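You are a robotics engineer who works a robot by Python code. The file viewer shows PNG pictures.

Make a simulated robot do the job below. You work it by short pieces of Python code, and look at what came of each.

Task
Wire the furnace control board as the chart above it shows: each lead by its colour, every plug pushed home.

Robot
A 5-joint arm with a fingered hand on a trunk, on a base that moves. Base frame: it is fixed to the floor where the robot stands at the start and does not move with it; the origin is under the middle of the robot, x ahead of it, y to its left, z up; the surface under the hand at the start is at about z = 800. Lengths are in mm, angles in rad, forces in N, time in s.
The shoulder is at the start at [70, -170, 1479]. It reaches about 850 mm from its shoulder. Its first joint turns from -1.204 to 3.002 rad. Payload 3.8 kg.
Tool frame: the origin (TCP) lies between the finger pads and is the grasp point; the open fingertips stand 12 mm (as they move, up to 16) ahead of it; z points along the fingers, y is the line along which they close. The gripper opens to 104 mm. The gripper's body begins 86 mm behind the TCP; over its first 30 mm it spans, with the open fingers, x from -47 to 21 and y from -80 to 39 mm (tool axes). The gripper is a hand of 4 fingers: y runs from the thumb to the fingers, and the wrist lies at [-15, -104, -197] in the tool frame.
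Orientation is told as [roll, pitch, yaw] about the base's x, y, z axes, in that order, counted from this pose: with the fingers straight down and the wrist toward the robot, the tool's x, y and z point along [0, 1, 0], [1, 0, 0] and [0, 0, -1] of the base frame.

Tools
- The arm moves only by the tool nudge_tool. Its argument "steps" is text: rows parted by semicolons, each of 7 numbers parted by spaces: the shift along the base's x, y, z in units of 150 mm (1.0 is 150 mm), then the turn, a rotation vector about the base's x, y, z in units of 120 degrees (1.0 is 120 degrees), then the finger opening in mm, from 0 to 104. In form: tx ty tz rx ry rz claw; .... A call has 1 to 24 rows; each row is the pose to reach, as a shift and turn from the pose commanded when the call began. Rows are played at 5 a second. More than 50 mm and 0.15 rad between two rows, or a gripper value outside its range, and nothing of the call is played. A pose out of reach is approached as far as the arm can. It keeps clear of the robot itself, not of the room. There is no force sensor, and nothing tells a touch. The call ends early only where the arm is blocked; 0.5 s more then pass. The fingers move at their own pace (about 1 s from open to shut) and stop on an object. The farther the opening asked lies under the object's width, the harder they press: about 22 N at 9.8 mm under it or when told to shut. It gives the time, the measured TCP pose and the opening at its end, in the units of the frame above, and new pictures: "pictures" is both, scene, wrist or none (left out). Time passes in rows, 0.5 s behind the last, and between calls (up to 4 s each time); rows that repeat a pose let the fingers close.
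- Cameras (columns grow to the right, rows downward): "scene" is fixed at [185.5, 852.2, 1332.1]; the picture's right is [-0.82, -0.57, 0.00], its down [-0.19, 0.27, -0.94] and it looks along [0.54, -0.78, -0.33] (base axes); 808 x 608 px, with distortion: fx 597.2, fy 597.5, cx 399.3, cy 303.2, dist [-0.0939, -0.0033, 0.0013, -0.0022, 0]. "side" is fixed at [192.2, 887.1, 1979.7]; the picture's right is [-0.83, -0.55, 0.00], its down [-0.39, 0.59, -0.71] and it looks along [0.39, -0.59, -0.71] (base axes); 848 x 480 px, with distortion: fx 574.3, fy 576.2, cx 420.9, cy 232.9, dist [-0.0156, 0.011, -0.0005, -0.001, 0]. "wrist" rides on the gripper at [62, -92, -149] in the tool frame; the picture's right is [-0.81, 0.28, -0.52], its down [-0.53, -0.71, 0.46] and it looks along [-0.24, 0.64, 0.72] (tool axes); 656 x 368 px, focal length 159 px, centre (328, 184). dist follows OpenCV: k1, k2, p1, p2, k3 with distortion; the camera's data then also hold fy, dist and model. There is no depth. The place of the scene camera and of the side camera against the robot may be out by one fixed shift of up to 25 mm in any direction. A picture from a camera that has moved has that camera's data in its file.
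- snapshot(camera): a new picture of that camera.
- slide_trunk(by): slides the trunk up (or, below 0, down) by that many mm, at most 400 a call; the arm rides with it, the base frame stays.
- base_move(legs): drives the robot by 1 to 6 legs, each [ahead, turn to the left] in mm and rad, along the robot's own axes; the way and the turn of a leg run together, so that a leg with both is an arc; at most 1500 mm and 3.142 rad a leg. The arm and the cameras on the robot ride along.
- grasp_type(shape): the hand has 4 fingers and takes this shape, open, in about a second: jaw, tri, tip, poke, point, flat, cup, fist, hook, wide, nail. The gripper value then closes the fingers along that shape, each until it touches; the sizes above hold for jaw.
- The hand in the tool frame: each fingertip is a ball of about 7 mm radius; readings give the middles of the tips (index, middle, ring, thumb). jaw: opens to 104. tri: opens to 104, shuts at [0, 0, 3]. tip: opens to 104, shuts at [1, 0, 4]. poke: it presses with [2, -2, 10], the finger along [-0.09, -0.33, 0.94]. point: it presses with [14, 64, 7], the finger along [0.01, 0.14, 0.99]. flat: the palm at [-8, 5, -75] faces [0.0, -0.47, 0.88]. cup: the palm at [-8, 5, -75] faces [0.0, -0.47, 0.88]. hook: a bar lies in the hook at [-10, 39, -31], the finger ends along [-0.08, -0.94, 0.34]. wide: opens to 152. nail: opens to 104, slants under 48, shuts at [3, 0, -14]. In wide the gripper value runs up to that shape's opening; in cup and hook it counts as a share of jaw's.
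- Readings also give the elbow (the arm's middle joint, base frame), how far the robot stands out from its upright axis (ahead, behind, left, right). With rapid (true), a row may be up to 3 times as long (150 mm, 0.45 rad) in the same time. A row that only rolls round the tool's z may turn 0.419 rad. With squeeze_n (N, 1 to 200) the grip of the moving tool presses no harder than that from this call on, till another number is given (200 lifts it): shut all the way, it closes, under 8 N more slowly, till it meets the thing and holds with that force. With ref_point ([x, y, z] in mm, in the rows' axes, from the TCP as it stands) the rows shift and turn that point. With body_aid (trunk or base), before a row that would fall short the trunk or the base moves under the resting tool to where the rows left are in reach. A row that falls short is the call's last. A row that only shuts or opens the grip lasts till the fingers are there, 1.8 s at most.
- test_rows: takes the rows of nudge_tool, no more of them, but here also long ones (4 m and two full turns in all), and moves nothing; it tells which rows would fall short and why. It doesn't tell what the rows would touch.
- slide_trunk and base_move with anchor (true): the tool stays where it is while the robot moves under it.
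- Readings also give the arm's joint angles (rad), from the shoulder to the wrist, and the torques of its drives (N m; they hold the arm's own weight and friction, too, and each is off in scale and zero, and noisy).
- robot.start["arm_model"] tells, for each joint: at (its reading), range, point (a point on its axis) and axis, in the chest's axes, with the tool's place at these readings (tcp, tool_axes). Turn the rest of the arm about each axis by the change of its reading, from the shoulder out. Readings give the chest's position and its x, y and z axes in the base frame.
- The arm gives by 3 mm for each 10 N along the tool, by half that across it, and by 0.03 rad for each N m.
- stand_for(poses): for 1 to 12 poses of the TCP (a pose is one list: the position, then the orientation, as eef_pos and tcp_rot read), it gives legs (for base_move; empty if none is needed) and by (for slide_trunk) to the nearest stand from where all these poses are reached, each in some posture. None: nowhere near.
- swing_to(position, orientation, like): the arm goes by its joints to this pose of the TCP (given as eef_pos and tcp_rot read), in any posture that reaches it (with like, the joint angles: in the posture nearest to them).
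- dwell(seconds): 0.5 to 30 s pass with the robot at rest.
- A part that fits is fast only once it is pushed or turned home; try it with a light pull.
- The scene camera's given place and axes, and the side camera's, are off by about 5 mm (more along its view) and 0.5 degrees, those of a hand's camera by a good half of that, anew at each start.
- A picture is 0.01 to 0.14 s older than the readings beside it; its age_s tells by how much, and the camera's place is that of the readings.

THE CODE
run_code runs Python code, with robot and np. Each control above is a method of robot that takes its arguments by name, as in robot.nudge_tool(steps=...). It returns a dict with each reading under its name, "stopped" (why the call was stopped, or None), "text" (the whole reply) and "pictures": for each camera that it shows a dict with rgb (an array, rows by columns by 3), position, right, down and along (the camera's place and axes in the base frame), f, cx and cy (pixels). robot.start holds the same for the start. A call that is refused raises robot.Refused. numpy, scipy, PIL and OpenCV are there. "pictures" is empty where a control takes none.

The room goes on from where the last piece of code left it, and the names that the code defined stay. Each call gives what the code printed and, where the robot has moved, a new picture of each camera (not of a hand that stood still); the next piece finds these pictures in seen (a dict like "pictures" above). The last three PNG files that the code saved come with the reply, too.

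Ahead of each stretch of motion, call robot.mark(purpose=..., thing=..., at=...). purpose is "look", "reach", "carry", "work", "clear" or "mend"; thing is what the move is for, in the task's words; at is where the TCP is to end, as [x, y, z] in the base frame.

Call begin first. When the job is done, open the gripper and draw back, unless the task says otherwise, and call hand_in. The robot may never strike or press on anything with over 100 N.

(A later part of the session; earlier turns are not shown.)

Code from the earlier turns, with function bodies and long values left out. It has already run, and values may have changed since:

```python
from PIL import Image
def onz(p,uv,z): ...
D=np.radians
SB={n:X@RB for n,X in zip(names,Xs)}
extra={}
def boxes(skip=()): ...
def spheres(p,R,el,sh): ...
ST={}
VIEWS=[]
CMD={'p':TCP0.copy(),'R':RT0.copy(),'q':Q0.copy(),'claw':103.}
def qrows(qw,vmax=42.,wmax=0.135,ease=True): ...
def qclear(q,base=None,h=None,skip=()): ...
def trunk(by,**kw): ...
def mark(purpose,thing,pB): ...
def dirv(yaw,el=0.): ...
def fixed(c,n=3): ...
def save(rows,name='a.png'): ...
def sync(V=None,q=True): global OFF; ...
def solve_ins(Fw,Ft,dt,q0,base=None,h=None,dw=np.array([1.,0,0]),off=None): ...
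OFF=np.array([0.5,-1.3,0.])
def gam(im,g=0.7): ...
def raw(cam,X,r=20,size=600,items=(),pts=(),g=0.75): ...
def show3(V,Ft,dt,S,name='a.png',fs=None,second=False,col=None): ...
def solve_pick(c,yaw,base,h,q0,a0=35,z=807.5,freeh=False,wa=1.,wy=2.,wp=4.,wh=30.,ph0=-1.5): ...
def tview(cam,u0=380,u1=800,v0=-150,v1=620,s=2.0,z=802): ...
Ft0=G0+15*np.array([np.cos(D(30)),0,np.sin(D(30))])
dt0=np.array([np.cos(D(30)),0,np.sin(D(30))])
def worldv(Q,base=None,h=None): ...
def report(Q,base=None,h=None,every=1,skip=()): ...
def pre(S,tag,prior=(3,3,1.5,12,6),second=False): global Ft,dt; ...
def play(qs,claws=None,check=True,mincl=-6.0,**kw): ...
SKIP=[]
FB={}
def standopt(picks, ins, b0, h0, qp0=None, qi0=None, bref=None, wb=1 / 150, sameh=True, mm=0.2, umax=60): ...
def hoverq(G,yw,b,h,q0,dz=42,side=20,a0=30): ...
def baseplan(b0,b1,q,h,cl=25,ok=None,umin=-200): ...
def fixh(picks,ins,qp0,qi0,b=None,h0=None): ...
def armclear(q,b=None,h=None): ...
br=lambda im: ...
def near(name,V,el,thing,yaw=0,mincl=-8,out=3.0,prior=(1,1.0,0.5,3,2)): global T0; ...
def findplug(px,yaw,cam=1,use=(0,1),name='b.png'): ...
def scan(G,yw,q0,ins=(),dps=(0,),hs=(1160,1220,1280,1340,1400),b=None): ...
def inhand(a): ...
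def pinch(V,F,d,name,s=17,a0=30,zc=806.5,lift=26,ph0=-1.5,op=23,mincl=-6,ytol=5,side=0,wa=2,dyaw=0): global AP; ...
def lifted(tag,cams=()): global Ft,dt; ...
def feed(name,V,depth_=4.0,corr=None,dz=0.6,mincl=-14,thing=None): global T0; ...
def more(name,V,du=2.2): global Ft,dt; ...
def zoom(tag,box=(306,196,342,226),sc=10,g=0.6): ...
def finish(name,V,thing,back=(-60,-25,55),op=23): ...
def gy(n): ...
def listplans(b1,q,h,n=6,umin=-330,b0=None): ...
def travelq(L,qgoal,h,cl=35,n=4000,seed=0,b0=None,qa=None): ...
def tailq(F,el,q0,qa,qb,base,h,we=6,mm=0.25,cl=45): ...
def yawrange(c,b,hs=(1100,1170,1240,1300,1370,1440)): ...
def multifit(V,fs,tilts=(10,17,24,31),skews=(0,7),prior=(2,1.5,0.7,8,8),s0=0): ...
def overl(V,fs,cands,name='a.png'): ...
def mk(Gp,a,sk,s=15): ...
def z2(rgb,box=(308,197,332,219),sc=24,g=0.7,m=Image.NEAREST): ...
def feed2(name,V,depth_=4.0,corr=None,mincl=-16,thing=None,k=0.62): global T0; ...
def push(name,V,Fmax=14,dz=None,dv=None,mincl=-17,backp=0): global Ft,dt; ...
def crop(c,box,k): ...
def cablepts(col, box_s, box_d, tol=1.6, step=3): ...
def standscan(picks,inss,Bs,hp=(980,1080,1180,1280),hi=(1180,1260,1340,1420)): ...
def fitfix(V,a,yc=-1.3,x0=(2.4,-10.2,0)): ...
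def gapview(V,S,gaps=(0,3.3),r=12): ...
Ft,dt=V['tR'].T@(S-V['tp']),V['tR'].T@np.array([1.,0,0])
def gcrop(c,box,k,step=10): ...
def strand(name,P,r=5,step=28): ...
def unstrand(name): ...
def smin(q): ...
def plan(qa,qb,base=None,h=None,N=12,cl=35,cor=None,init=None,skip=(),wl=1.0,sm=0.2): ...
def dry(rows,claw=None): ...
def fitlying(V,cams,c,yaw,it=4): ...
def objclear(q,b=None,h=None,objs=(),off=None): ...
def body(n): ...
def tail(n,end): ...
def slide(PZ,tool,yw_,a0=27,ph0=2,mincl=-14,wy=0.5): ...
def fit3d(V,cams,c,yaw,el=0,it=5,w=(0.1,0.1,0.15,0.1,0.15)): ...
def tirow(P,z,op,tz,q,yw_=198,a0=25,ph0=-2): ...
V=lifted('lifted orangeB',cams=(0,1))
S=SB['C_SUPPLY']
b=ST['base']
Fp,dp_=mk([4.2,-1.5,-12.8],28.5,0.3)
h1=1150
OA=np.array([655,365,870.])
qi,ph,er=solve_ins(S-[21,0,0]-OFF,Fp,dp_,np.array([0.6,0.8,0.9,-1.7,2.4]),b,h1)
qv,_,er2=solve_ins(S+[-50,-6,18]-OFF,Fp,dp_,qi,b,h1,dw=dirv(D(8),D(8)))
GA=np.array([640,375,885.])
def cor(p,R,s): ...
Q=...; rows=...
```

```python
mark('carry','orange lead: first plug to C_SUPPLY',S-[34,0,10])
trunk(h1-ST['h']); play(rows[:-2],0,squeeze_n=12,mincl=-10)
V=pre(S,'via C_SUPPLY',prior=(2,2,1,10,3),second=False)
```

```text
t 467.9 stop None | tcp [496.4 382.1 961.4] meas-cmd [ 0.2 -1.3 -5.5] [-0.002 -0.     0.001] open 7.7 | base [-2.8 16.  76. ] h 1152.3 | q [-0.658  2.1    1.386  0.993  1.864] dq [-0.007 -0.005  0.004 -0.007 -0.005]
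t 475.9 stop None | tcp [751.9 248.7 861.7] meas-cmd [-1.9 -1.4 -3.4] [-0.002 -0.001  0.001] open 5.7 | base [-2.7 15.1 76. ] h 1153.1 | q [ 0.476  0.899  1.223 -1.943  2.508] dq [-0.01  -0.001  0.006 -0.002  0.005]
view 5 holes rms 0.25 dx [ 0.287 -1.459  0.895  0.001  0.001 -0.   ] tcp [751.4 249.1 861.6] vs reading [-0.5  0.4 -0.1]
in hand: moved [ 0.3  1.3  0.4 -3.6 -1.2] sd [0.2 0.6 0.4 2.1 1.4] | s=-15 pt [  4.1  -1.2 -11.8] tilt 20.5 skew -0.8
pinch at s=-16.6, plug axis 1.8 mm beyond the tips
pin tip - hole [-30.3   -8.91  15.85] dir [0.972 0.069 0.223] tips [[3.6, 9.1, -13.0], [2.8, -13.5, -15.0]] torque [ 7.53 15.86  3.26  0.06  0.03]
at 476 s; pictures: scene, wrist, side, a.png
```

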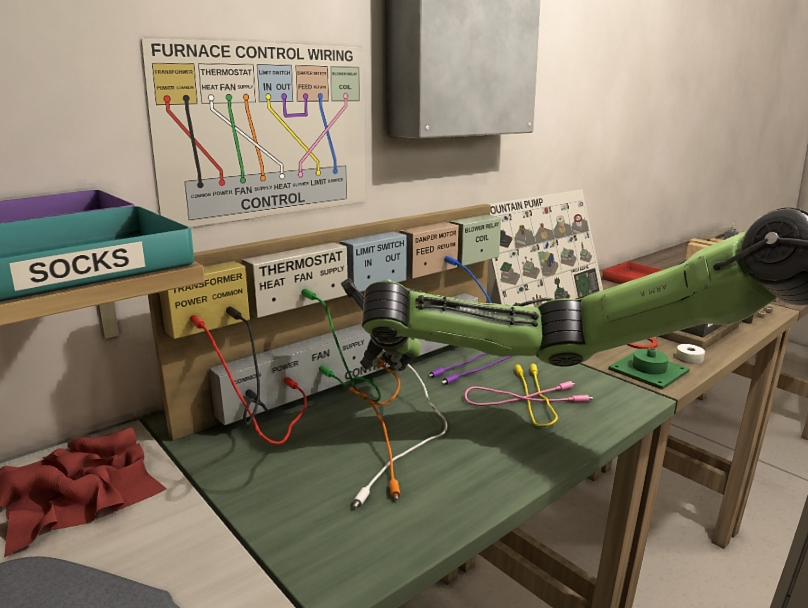

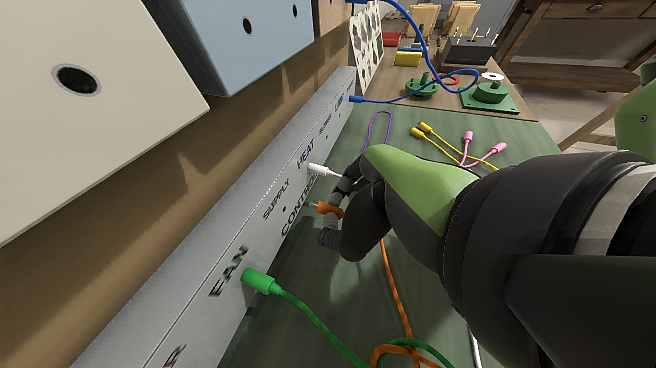

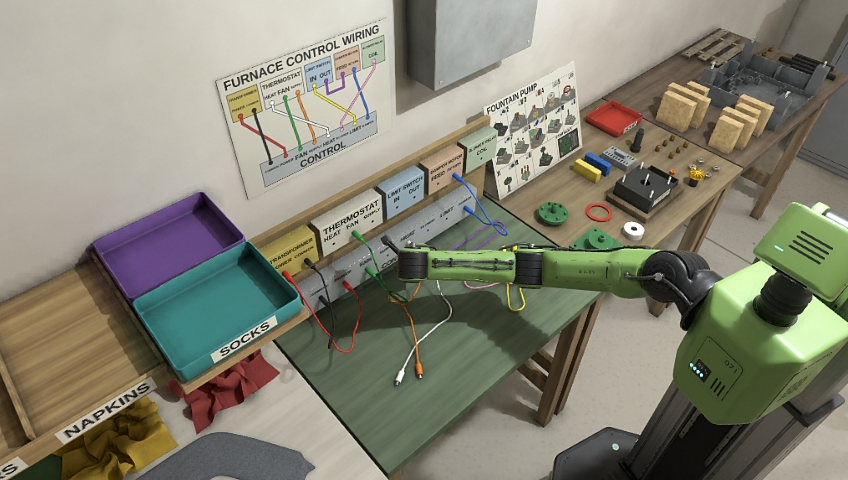

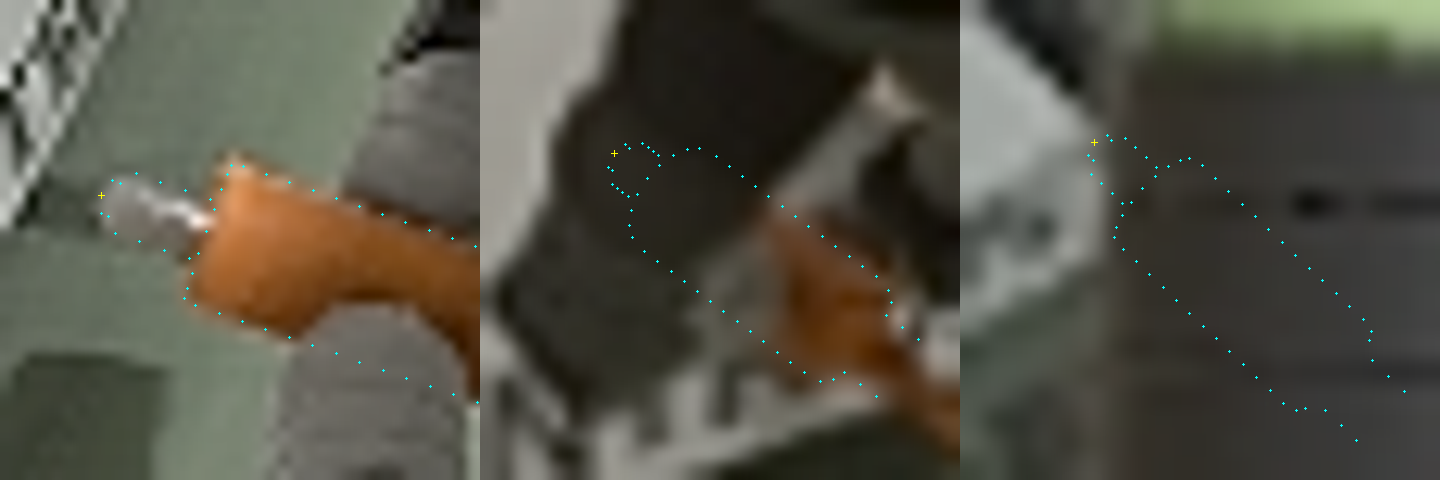

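```python
V=near('C_SUPPLY',V,8,'orange lead: plug into C_SUPPLY',yaw=-1.5,mincl=-14,out=3.5,prior=(1,1.0,0.5,3,2))
fs=show3(V,Ft,dt,S,second=True); print('cam',S[0]-V['cam']['position'][0])
```

```text
[ 0.69  0.87  0.91 -1.81  2.48] ((-11.9, 29, 'green#1'), 246)
t 477.0 stop None | tcp [776.7 262.5 846.2] meas-cmd [-2.6 -0.1 -4.8] [-0.007  0.001 -0.001] open 6.3 | base [-2.5 15.3 76. ] h 1153.1 | q [ 0.681  0.864  0.913 -1.813  2.484] dq [-0.006 -0.004 -0.001 -0.     0.003]
view 1 holes rms 0.02 dx [ 0.009 -1.573  0.42  -0.001 -0.    -0.   ] tcp [776.8 262.6 848.4] vs reading [0.1 0.1 2.2]
in hand: moved [ 0.1  0.1  0.1  0.6 -0.9] sd [0.2 0.5 0.3 2.  1.3] | s=-15 pt [  4.2  -1.2 -11.6] tilt 21.1 skew -1.7
pinch at s=-16.5, plug axis 1.5 mm beyond the tips
pin tip - hole [-3.16  1.65  0.34] dir [ 0.992 -0.008  0.128] tips [[3.9, 10.6, -12.2], [2.8, -13.5, -15.0]] torque [ 8.8  13.74  3.9  -0.06  0.04]
holes ['C_SUPPLY']
pin tip - hole [-3.16  1.65  0.34] dir [ 0.992 -0.008  0.128] tips [[3.9, 10.6, -12.2], [2.8, -13.5, -15.0]] torque [ 8.8  13.74  3.9  -0.06  0.04]
cam 39.55396465773413
at 477 s; pictures: scene, wrist, side, a.png
```

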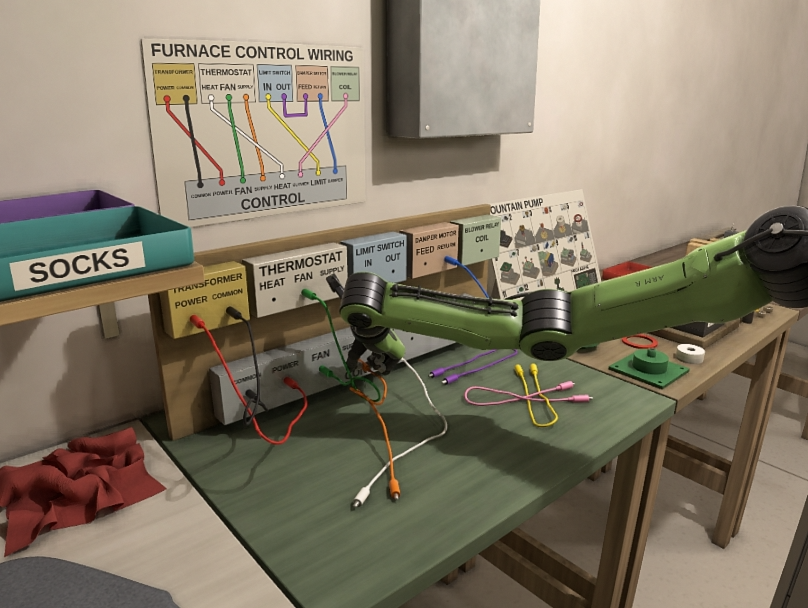

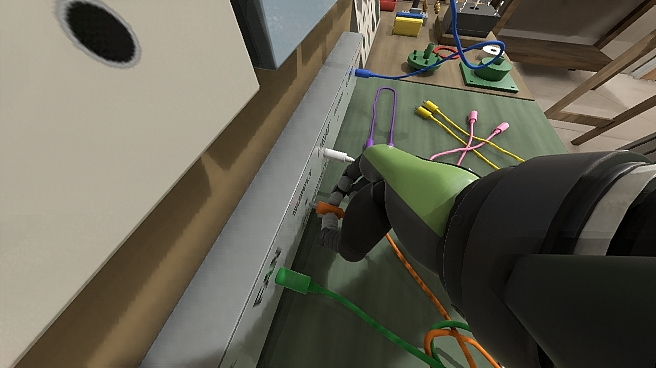

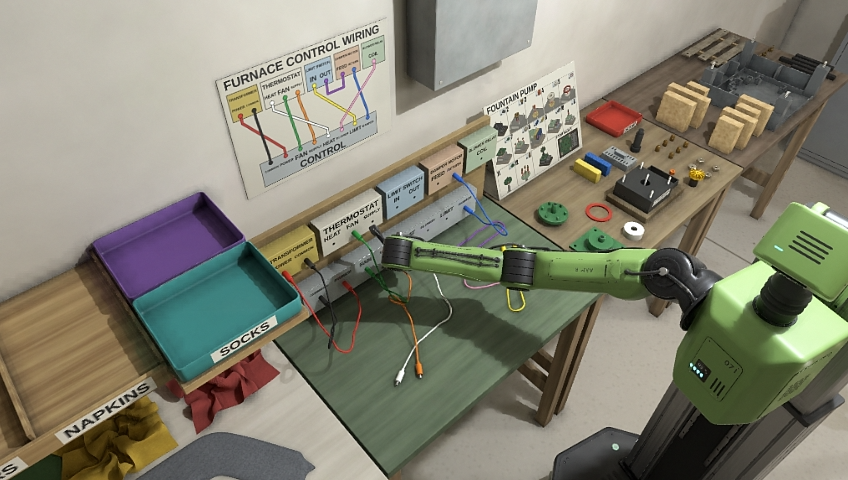

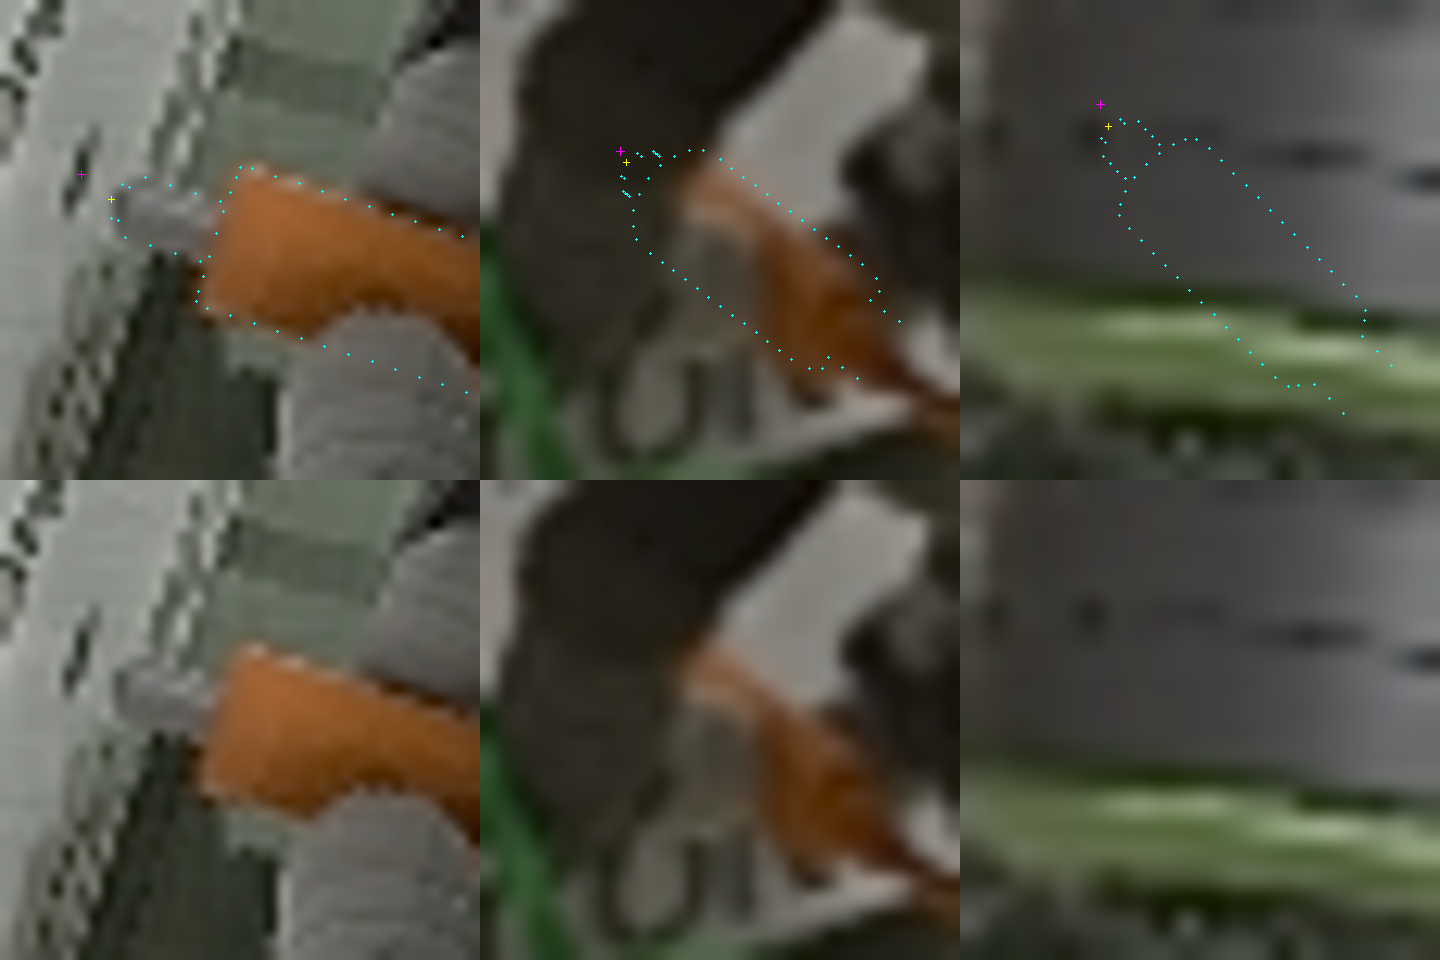

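```python
V=feed2('C_SUPPLY',V,corr=[3.2,-1.6,-0.3],mincl=-19)
```

```text
t 478.5 stop None | tcp [786.1 261.1 849.2] meas-cmd [-1.2  0.  -4.7] [-0.004  0.005 -0.001] open 6.5 | base [-3.3 15.3 76. ] h 1153.1 | q [ 0.705  0.871  0.873 -1.782  2.47 ] dq [-0.007 -0.005  0.001 -0.003  0.004]
view 0 holes rms 0.00 dx [0. 0. 0. 0. 0. 0.] tcp [784.4 261.9 849.4] vs reading [-1.7  0.8  0.2]
gap 6.7 yaw 0.6 pitch 5.0 [0.9 0. ] sd [0.2 0.8 1.5]
camera to face 32 in tool [  3.1  -0.9 -12.2] [ 0.92 -0.04  0.4 ]
force [6.  0.4 0.7] [[3.9, 10.6, -12.2], [2.8, -13.5, -15.0]]
at 478 s; pictures: scene, wrist, side, a.png
```

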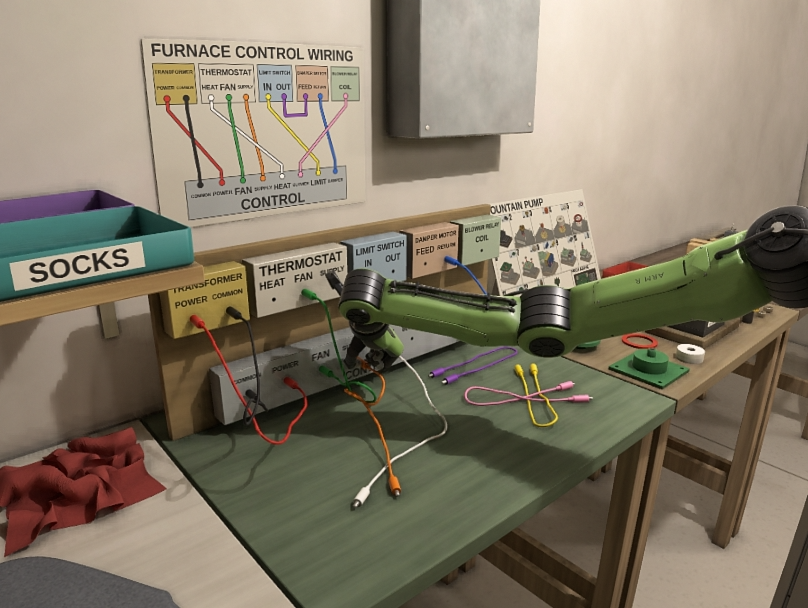

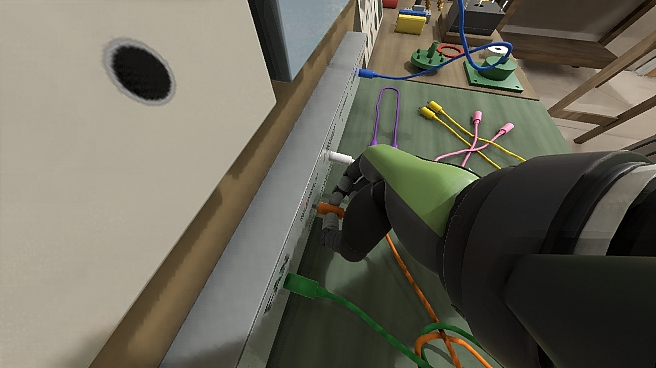

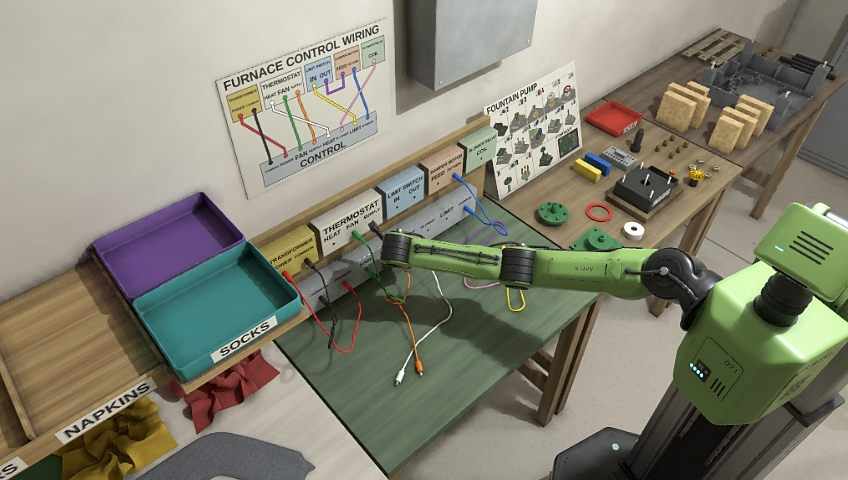

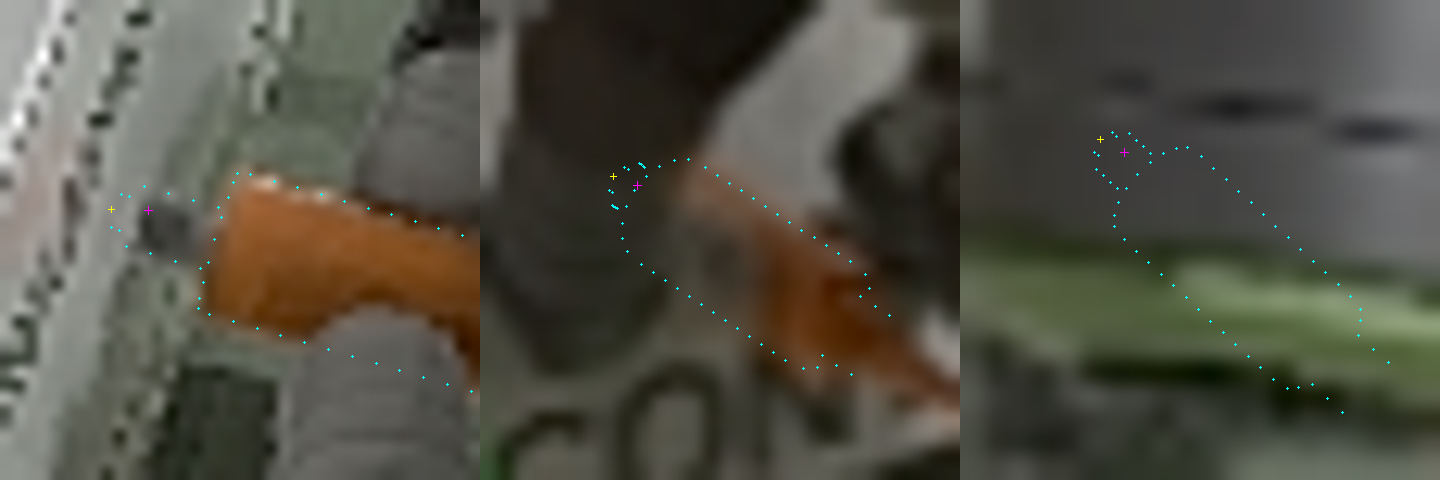

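```python
V=push('C_SUPPLY',V,Fmax=14.5,dz=3.2,dv=0.2,backp=1.2,mincl=-22); save([[gapview(V,S)]],'b.png')
```

```text
push [11.3  0.2  3.2]
t 479.6 stop None | tcp [793.1 261.9 851.6] meas-cmd [-3.7 -0.  -5.2] [-0.006  0.008 -0.004] open 6.4 | base [-5.8 15.4 76. ] h 1151.5 | q [ 0.726  0.878  0.834 -1.735  2.477] dq [-0.01  -0.006  0.002 -0.007  0.008]
view 0 holes rms 0.00 dx [0. 0. 0. 0. 0. 0.] tcp [792.7 261.9 852. ] vs reading [-0.4 -0.1  0.4]
gap 0.5 yaw 2.1 pitch 1.0 [0.1 0.3] sd [0.2 0.8 1.9]
camera to face 27 in tool [  1.2   0.1 -12.8] [ 0.87 -0.05  0.48]
force [17.6  1.2  2.5] [[3.8, 9.2, -14.1], [1.0, -12.2, -15.8]]
at 480 s; pictures: scene, wrist, side, a.png, b.png
```

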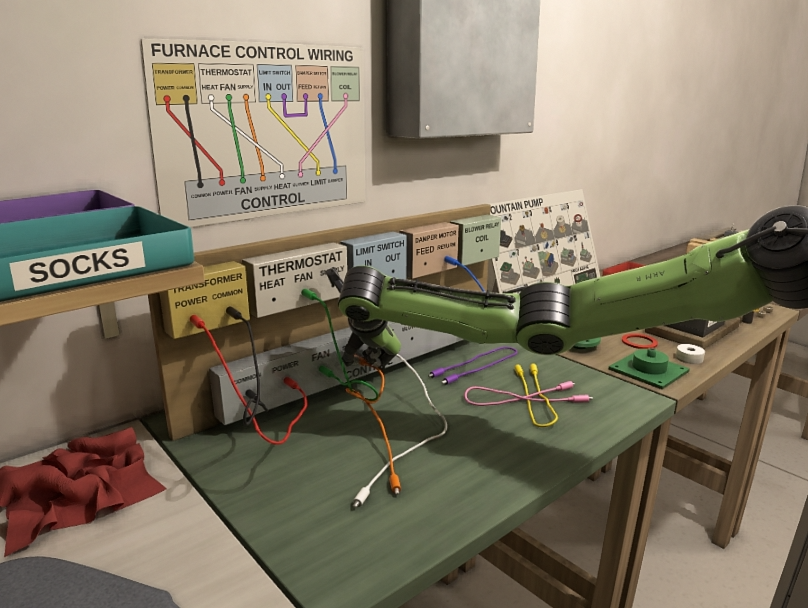

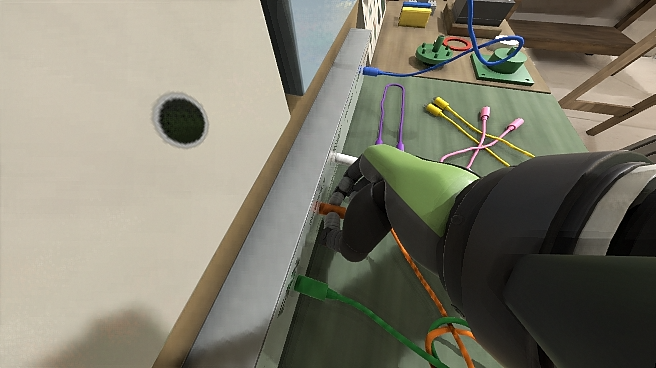

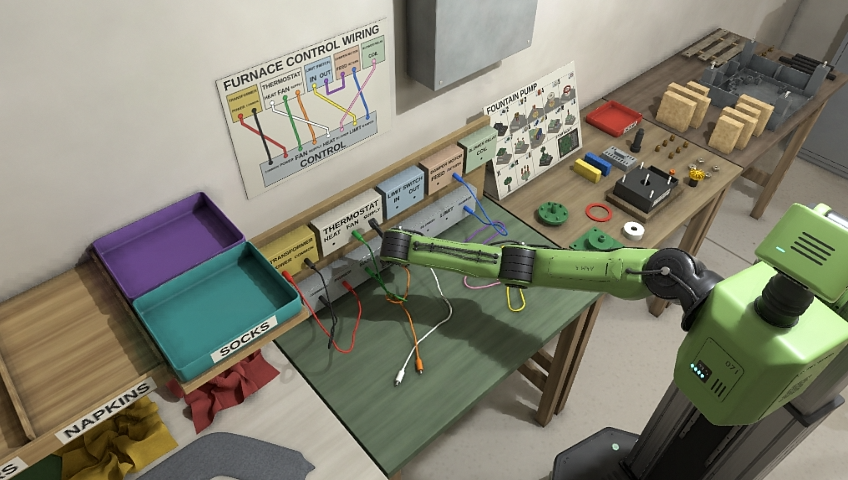

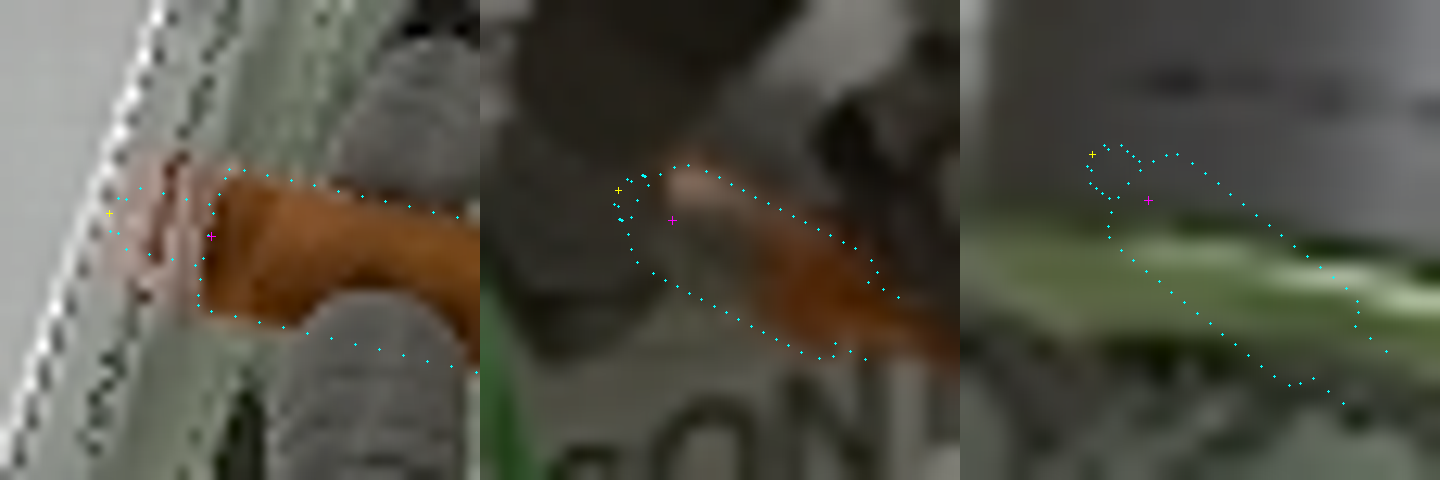

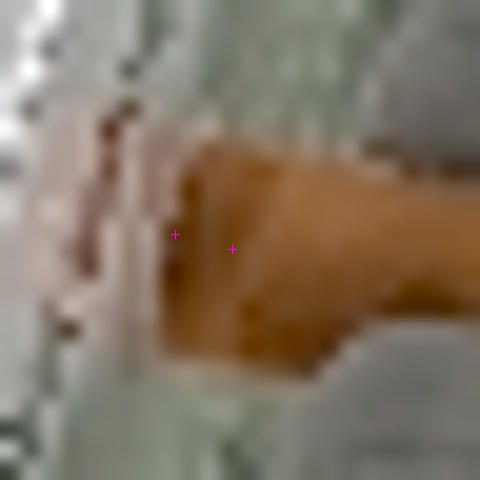

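```python
SKIP[:]=[k for k in extra if k.startswith('green#')]
V['f']=np.array([16.5,2.5,2.]); V=finish('C_SUPPLY',V,'orange lead: plug in C_SUPPLY',back=(-65,-25,65)); SKIP[:]=[]
```

```text
t 480.6 stop None | tcp [791.8 259.2 851.5] meas-cmd [ 2.7 -2.2 -2.1] [-0.001 -0.004  0.002] open 5.2 | base [-2.8 16.9 76. ] h 1153.4 | q [ 0.688  0.881  0.892 -1.766  2.484] dq [-0.007  0.002  0.002  0.008  0.002]
view 0 holes rms 0.00 dx [0. 0. 0. 0. 0. 0.] tcp [790.6 259.7 851.2] vs reading [-1.2  0.5 -0.3]
gap 0.8 yaw 2.4 pitch -0.5 [0.2 0. ] sd [0.2 0.7 1.3]
pull force [-4.4 -4.3 -2.2]
t 483.7 stop None | tcp [730.9 229.4 910.6] meas-cmd [ 0.6 -1.5 -3.5] [ 0.    -0.004  0.   ] open 23.6 | base [-3.8 15.4 76. ] h 1152.6 | q [-0.056  1.136  1.759 -1.864  2.864] dq [-0.012  0.002  0.003  0.003  0.012]
view 5 holes rms 0.04 dx [-0.763 -1.07   0.001 -0.001  0.     0.001] tcp [729.1 228.9 911.5] vs reading [-1.8 -0.5  0.9]
gap 2.0 yaw 3.4 pitch 4.3 [-0.2  1.5] sd [0.3 0.4 0.9]
camera to face 192 in tool [-5.8 -9.2 79.2] [0.57 0.29 0.77]
at 484 s; pictures: scene, wrist, side, a.png
```

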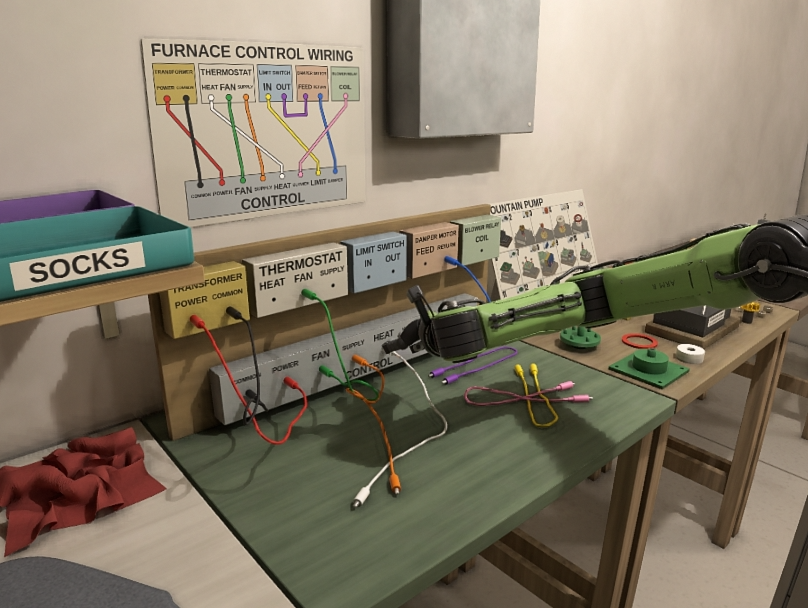

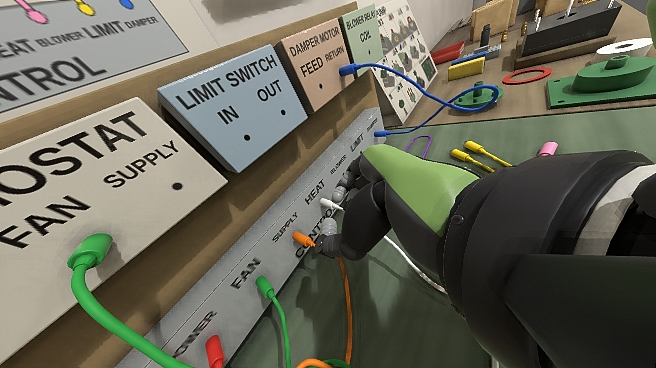

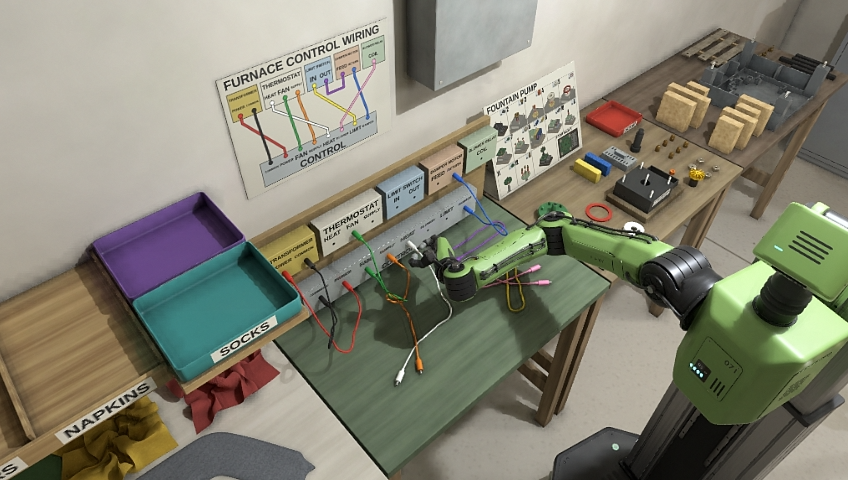

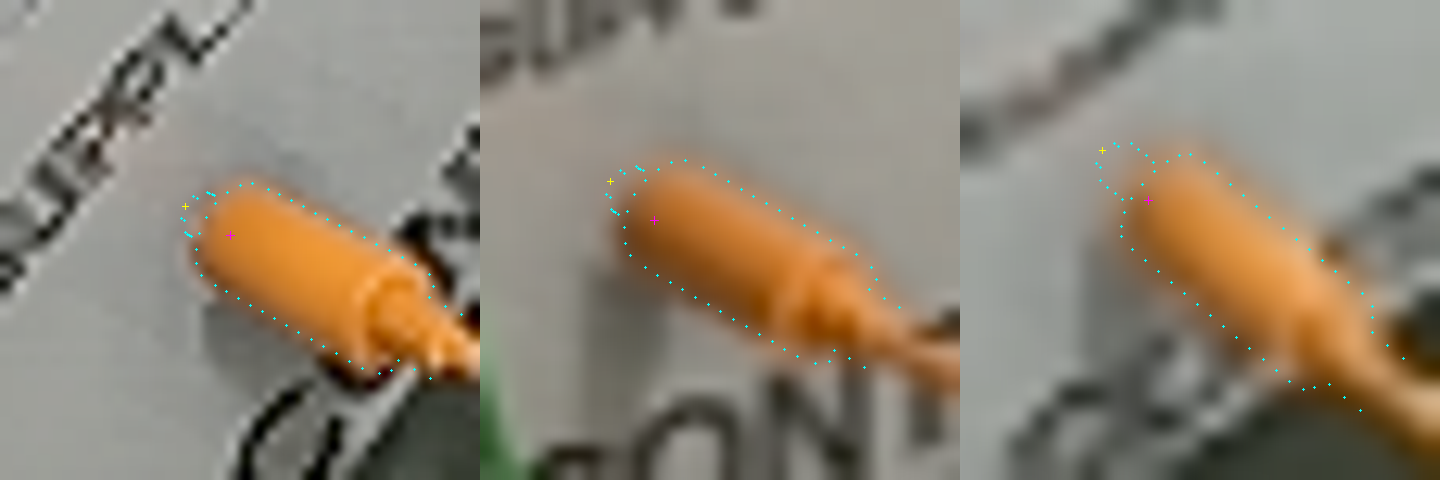

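```python
fs=[fixed('scene',6),fixed('side',6)]; U=np.array([1.,0,0])
def homeview(names,cams,rs=(19,13,10),size=400,g=0):
    save([[raw(c,SB[n]-12*U,r=r_,size=size,items=[(SB[n]-g*U,U)]) for c,r_ in zip(cams,rs)] for n in names])
homeview(['C_SUPPLY','C_FAN'],[V['cam']]+fs,size=480)
```

```text
at 484 s; pictures: a.png
```

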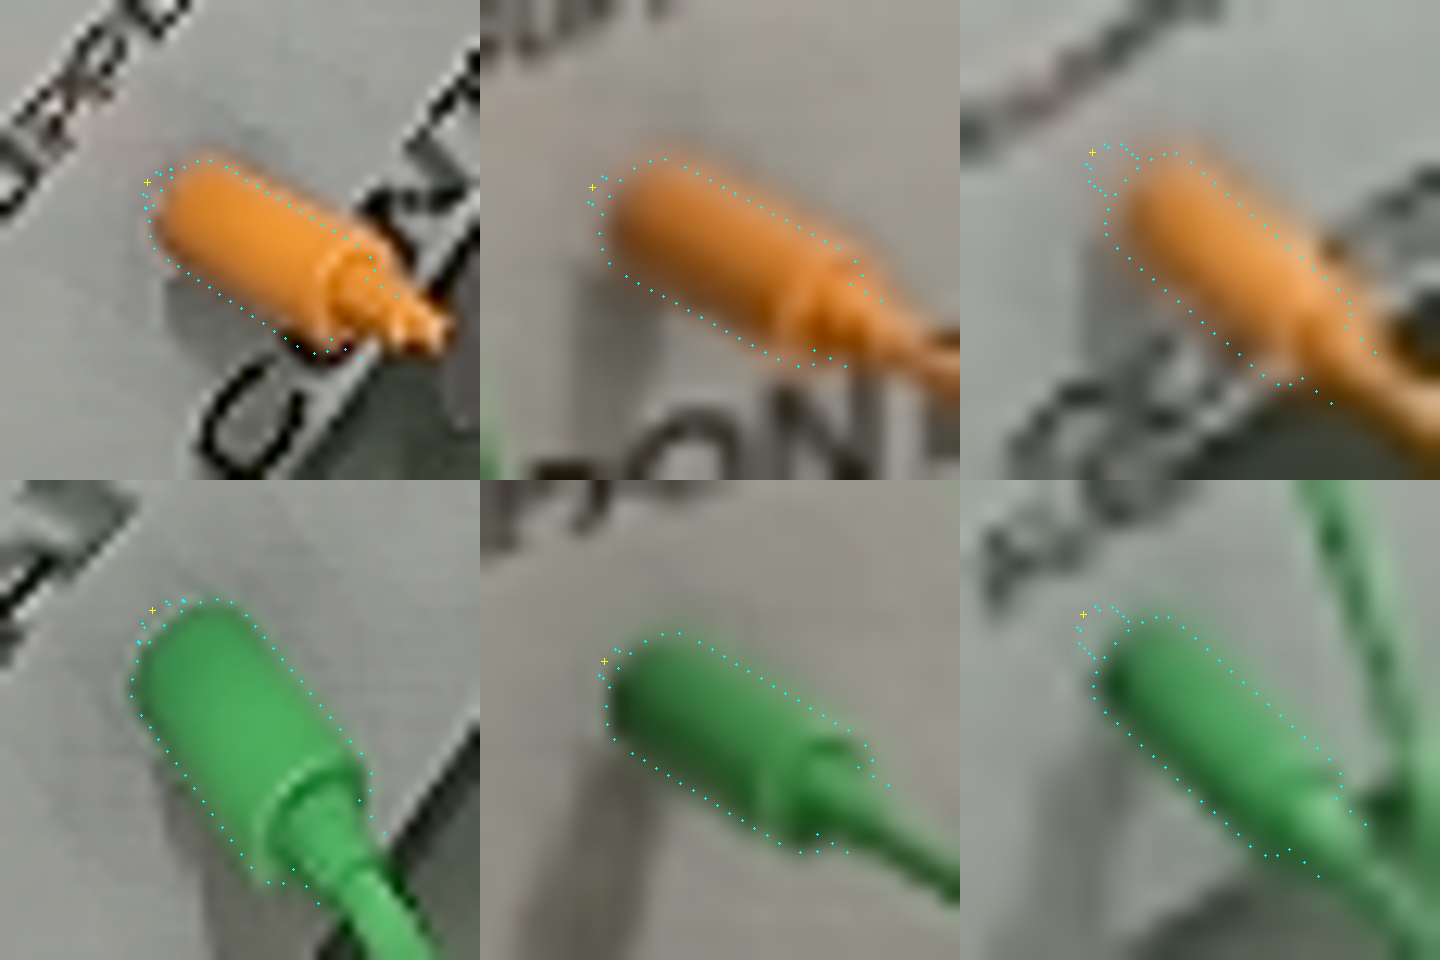

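```python
vs=[v for v in VIEWS if v.get('tag') in ('push C_SUPPLY','pull C_SUPPLY','pull C_FAN','pull C_HEAT')]
save([[raw(v['cam'],SB[v['tag'].split()[1]]-[5,0,0],r=16,size=360,g=0.6) for v in vs]],'a.png'); print([v['tag'] for v in vs])
def lum(c):
    c=dict(c); g=c['rgb'].astype(float)@[0.3,0.59,0.11]; c['rgb']=np.repeat(np.clip((g-40)*1.6,0,255)[...,None],3,2).astype(np.uint8); return c
save([[raw(lum(c),SB[n]-12*U,r=r_,size=480,items=[(SB[n],U)],g=1) for c,r_ in zip([V['cam']]+fs,(19,13,10))] for n in ('C_SUPPLY','C_FAN')],'b.png')
```

```text
['pull C_FAN', 'pull C_HEAT', 'push C_SUPPLY', 'pull C_SUPPLY']
at 484 s; pictures: a.png, b.png
```

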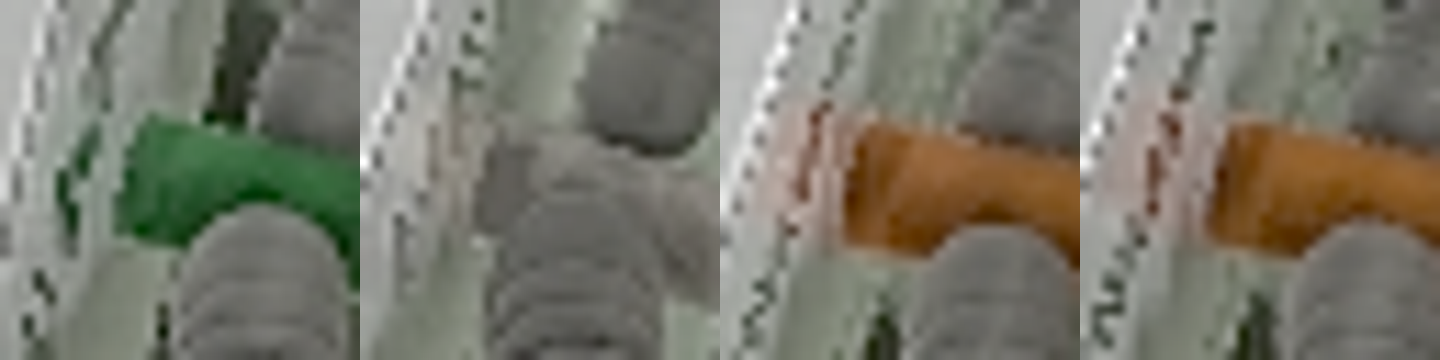

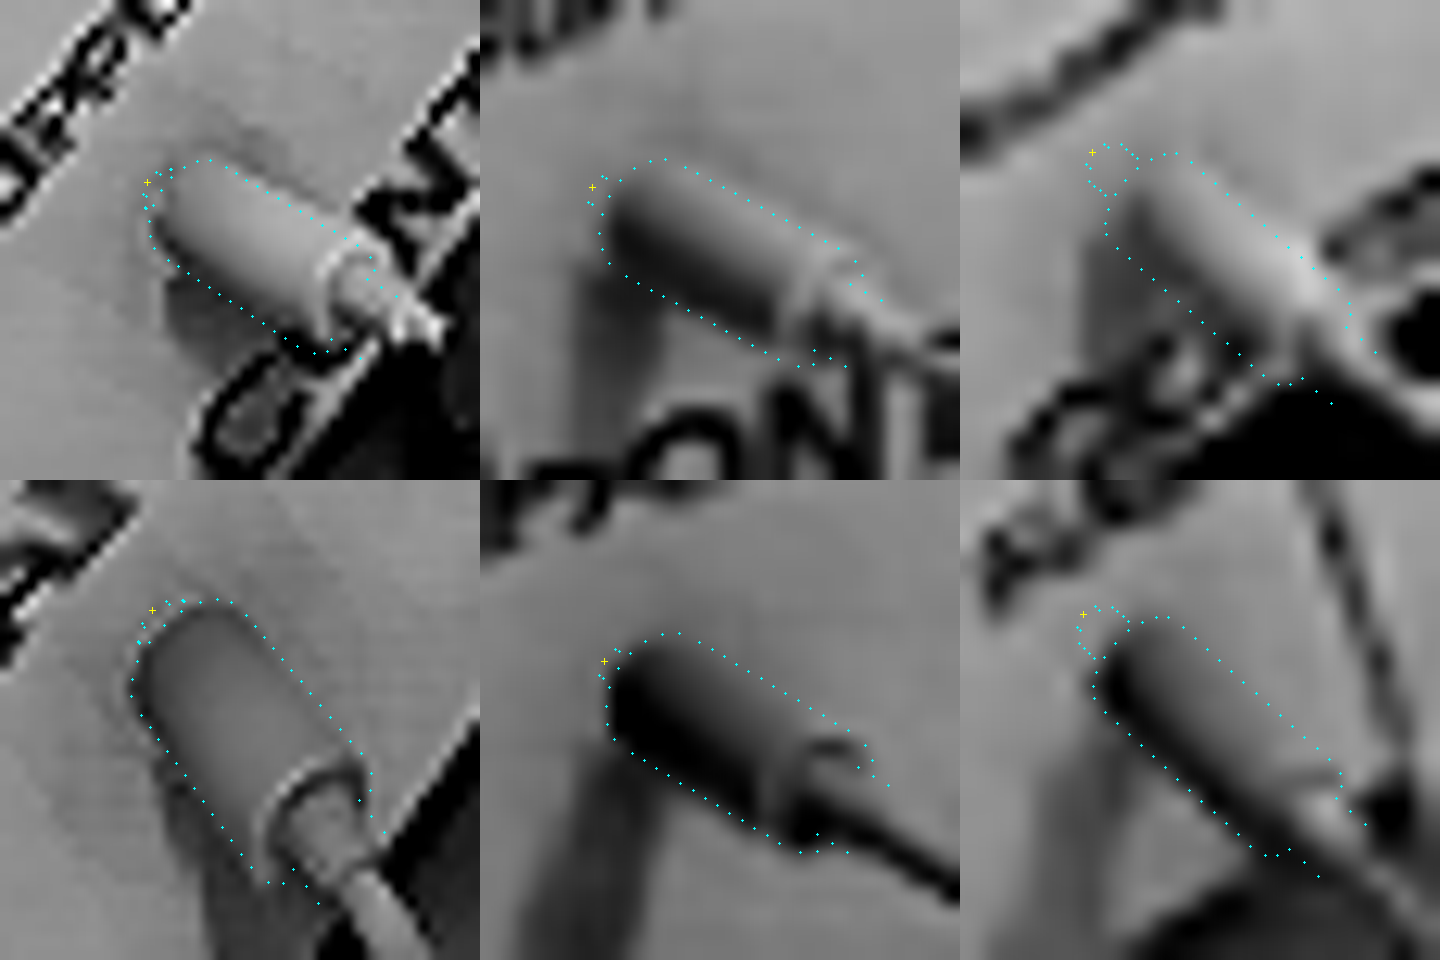

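```python
c0=onz(fs[0],(395,485),807)[0]; print(c0)
F,d=fit3d(V,fs,c0,D(158)); FB['orangeA']=(F,d); FB['white2']=fitlying(V,fs,(528,450),D(119))
save([[raw(c,F-12*d,r=r_,size=480,items=[(F,d)]) for c,r_ in zip(fs,(24,18))]+[gam(tview(fs[1],470,630,330,490,3.0),0.8)]],'b.png')
save([[gcrop(fs[0],(300,330,460,520),4.5),gcrop(fs[1],(350,250,470,392),6)]],'a.png')
```

```text
[515.453 400.241 807.   ]
front [507.6 404.1 805.6] rear [530.7 390.1 806.8] yaw 148.6 el -2.6
front [520.9 463.5 805.5] yaw 119.0
Traceback (most recent call last):
  File "code263", line 4, in <module>
    save([[gcrop(fs[0],(300,330,460,520),4.5),gcrop(fs[1],(350,250,470,392),6)]],'a.png')
    ~~~~^^^^^^^^^^^^^^^^^^^^^^^^^^^^^^^^^^^^^^^^^^^^^^^^^^^^^^^^^^^^^^^^^^^^^^^^^^^^^^^^^
  File "code20", line 52, in save
    def save(rows,name='a.png'): Image.fromarray(np.vstack([np.hstack(r) for r in rows])).save(name)
                                                            ~~~~~~~~~^^^
ValueError: all the input array dimensions except for the concatenation axis must match exactly, but along dimension 0, the array at index 0 has size 855 and the array at index 1 has size 852
at 484 s; pictures: b.png
```

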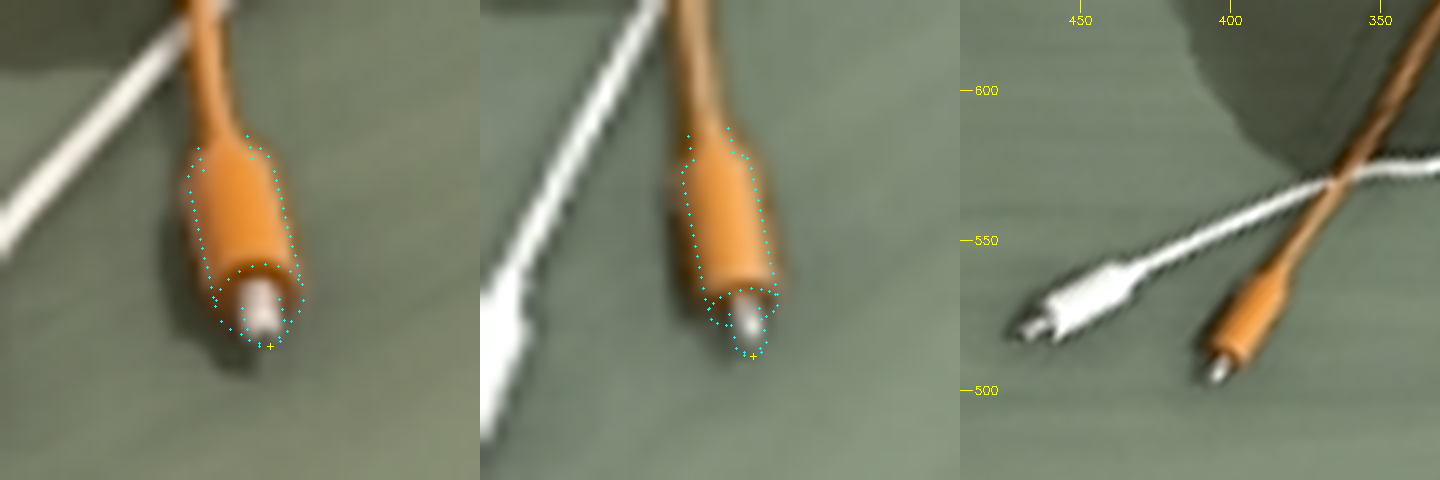

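```python
def save(rows,name='a.png'):
    R_=[]
    for r in rows:
        H=max(i.shape[0] for i in r); R_.append(np.hstack([np.pad(i,((0,H-i.shape[0]),(0,0),(0,0))) for i in r]))
    W=max(i.shape[1] for i in R_); Image.fromarray(np.vstack([np.pad(i,((0,0),(0,W-i.shape[1]),(0,0))) for i in R_]).astype(np.uint8)).save(name)
save([[gcrop(fs[0],(300,330,460,520),4.5),gcrop(fs[1],(350,250,470,392),6)]],'a.png')
FB['orangeA']=(np.array([508.5,403.5,805.5]),dirv(D(149),0)); G,yw=gy('orangeA'); b=ST['base']
objs=[body('white2'),tail('white2',[570,360,802])]
for h in (1000,1030,1060,1090,1120,1152,1200,1260):
    for seed in ([-0.6,2.0,1.7,0.3,2.4],[-0.6,1.4,2.0,-0.3,2.0]):
        q,_,e,er=solve_pick(G-OFF,yw,b,h,np.array(seed),a0=28,z=806.5-OFF[2],wa=1.5,wy=1.5,ph0=-2.3)
        if np.hypot(e[0]-28,e[1])<14: print(h,e,er,q.round(2),'smin %.2f'%smin(q),objclear(q,b,h,objs),qclear(q,b,h,skip=('table',))[0])
for h in (1200,1240,1280,1320):
    q,ph,er=solve_ins(SB['TH_SUPPLY'],Ft0,dt0,np.array([0.7,0.7,0.9,-1.6,2.5]),b,h); print(h,ph,er,q.round(2),qclear(q,b,h))
```

```text
1060 [36.4  8.3 -2.2] 0.03 [-0.64  1.8   1.59  0.38  2.35] smin 0.47 [('white2', 5.1, 0), ('white2 cable', -7.8, 15)] (9.6, 27, 'green#6')
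1090 [30.6  2.1 -2.4] 0.01 [-0.69  1.81  1.69  0.12  2.35] smin 0.43 [('white2', 7.4, 0), ('white2 cable', -4.7, 15)] (22.1, 18, 'green#5')
1120 [19.5 -4.  -1.1] 0.03 [-0.82  1.96  1.79 -0.18  2.45] smin 0.36 [('white2', 9.2, 0), ('white2 cable', -3.0, 0)] (24.8, 18, 'green#5')
1200 22.3 0.0 [ 0.93  0.9   0.93 -1.87  2.42] ((8.6, 0, 'upper'), 260)
1240 20.6 0.0 [ 0.87  0.87  0.89 -1.81  2.46] ((8.6, 0, 'upper'), 255)
1280 19.7 0.0 [ 0.83  0.85  0.83 -1.73  2.49] ((8.6, 0, 'upper'), 249)
1320 19.7 0.0 [ 0.79  0.82  0.75 -1.63  2.53] ((8.6, 0, 'upper'), 244)
at 484 s; pictures: a.png
```

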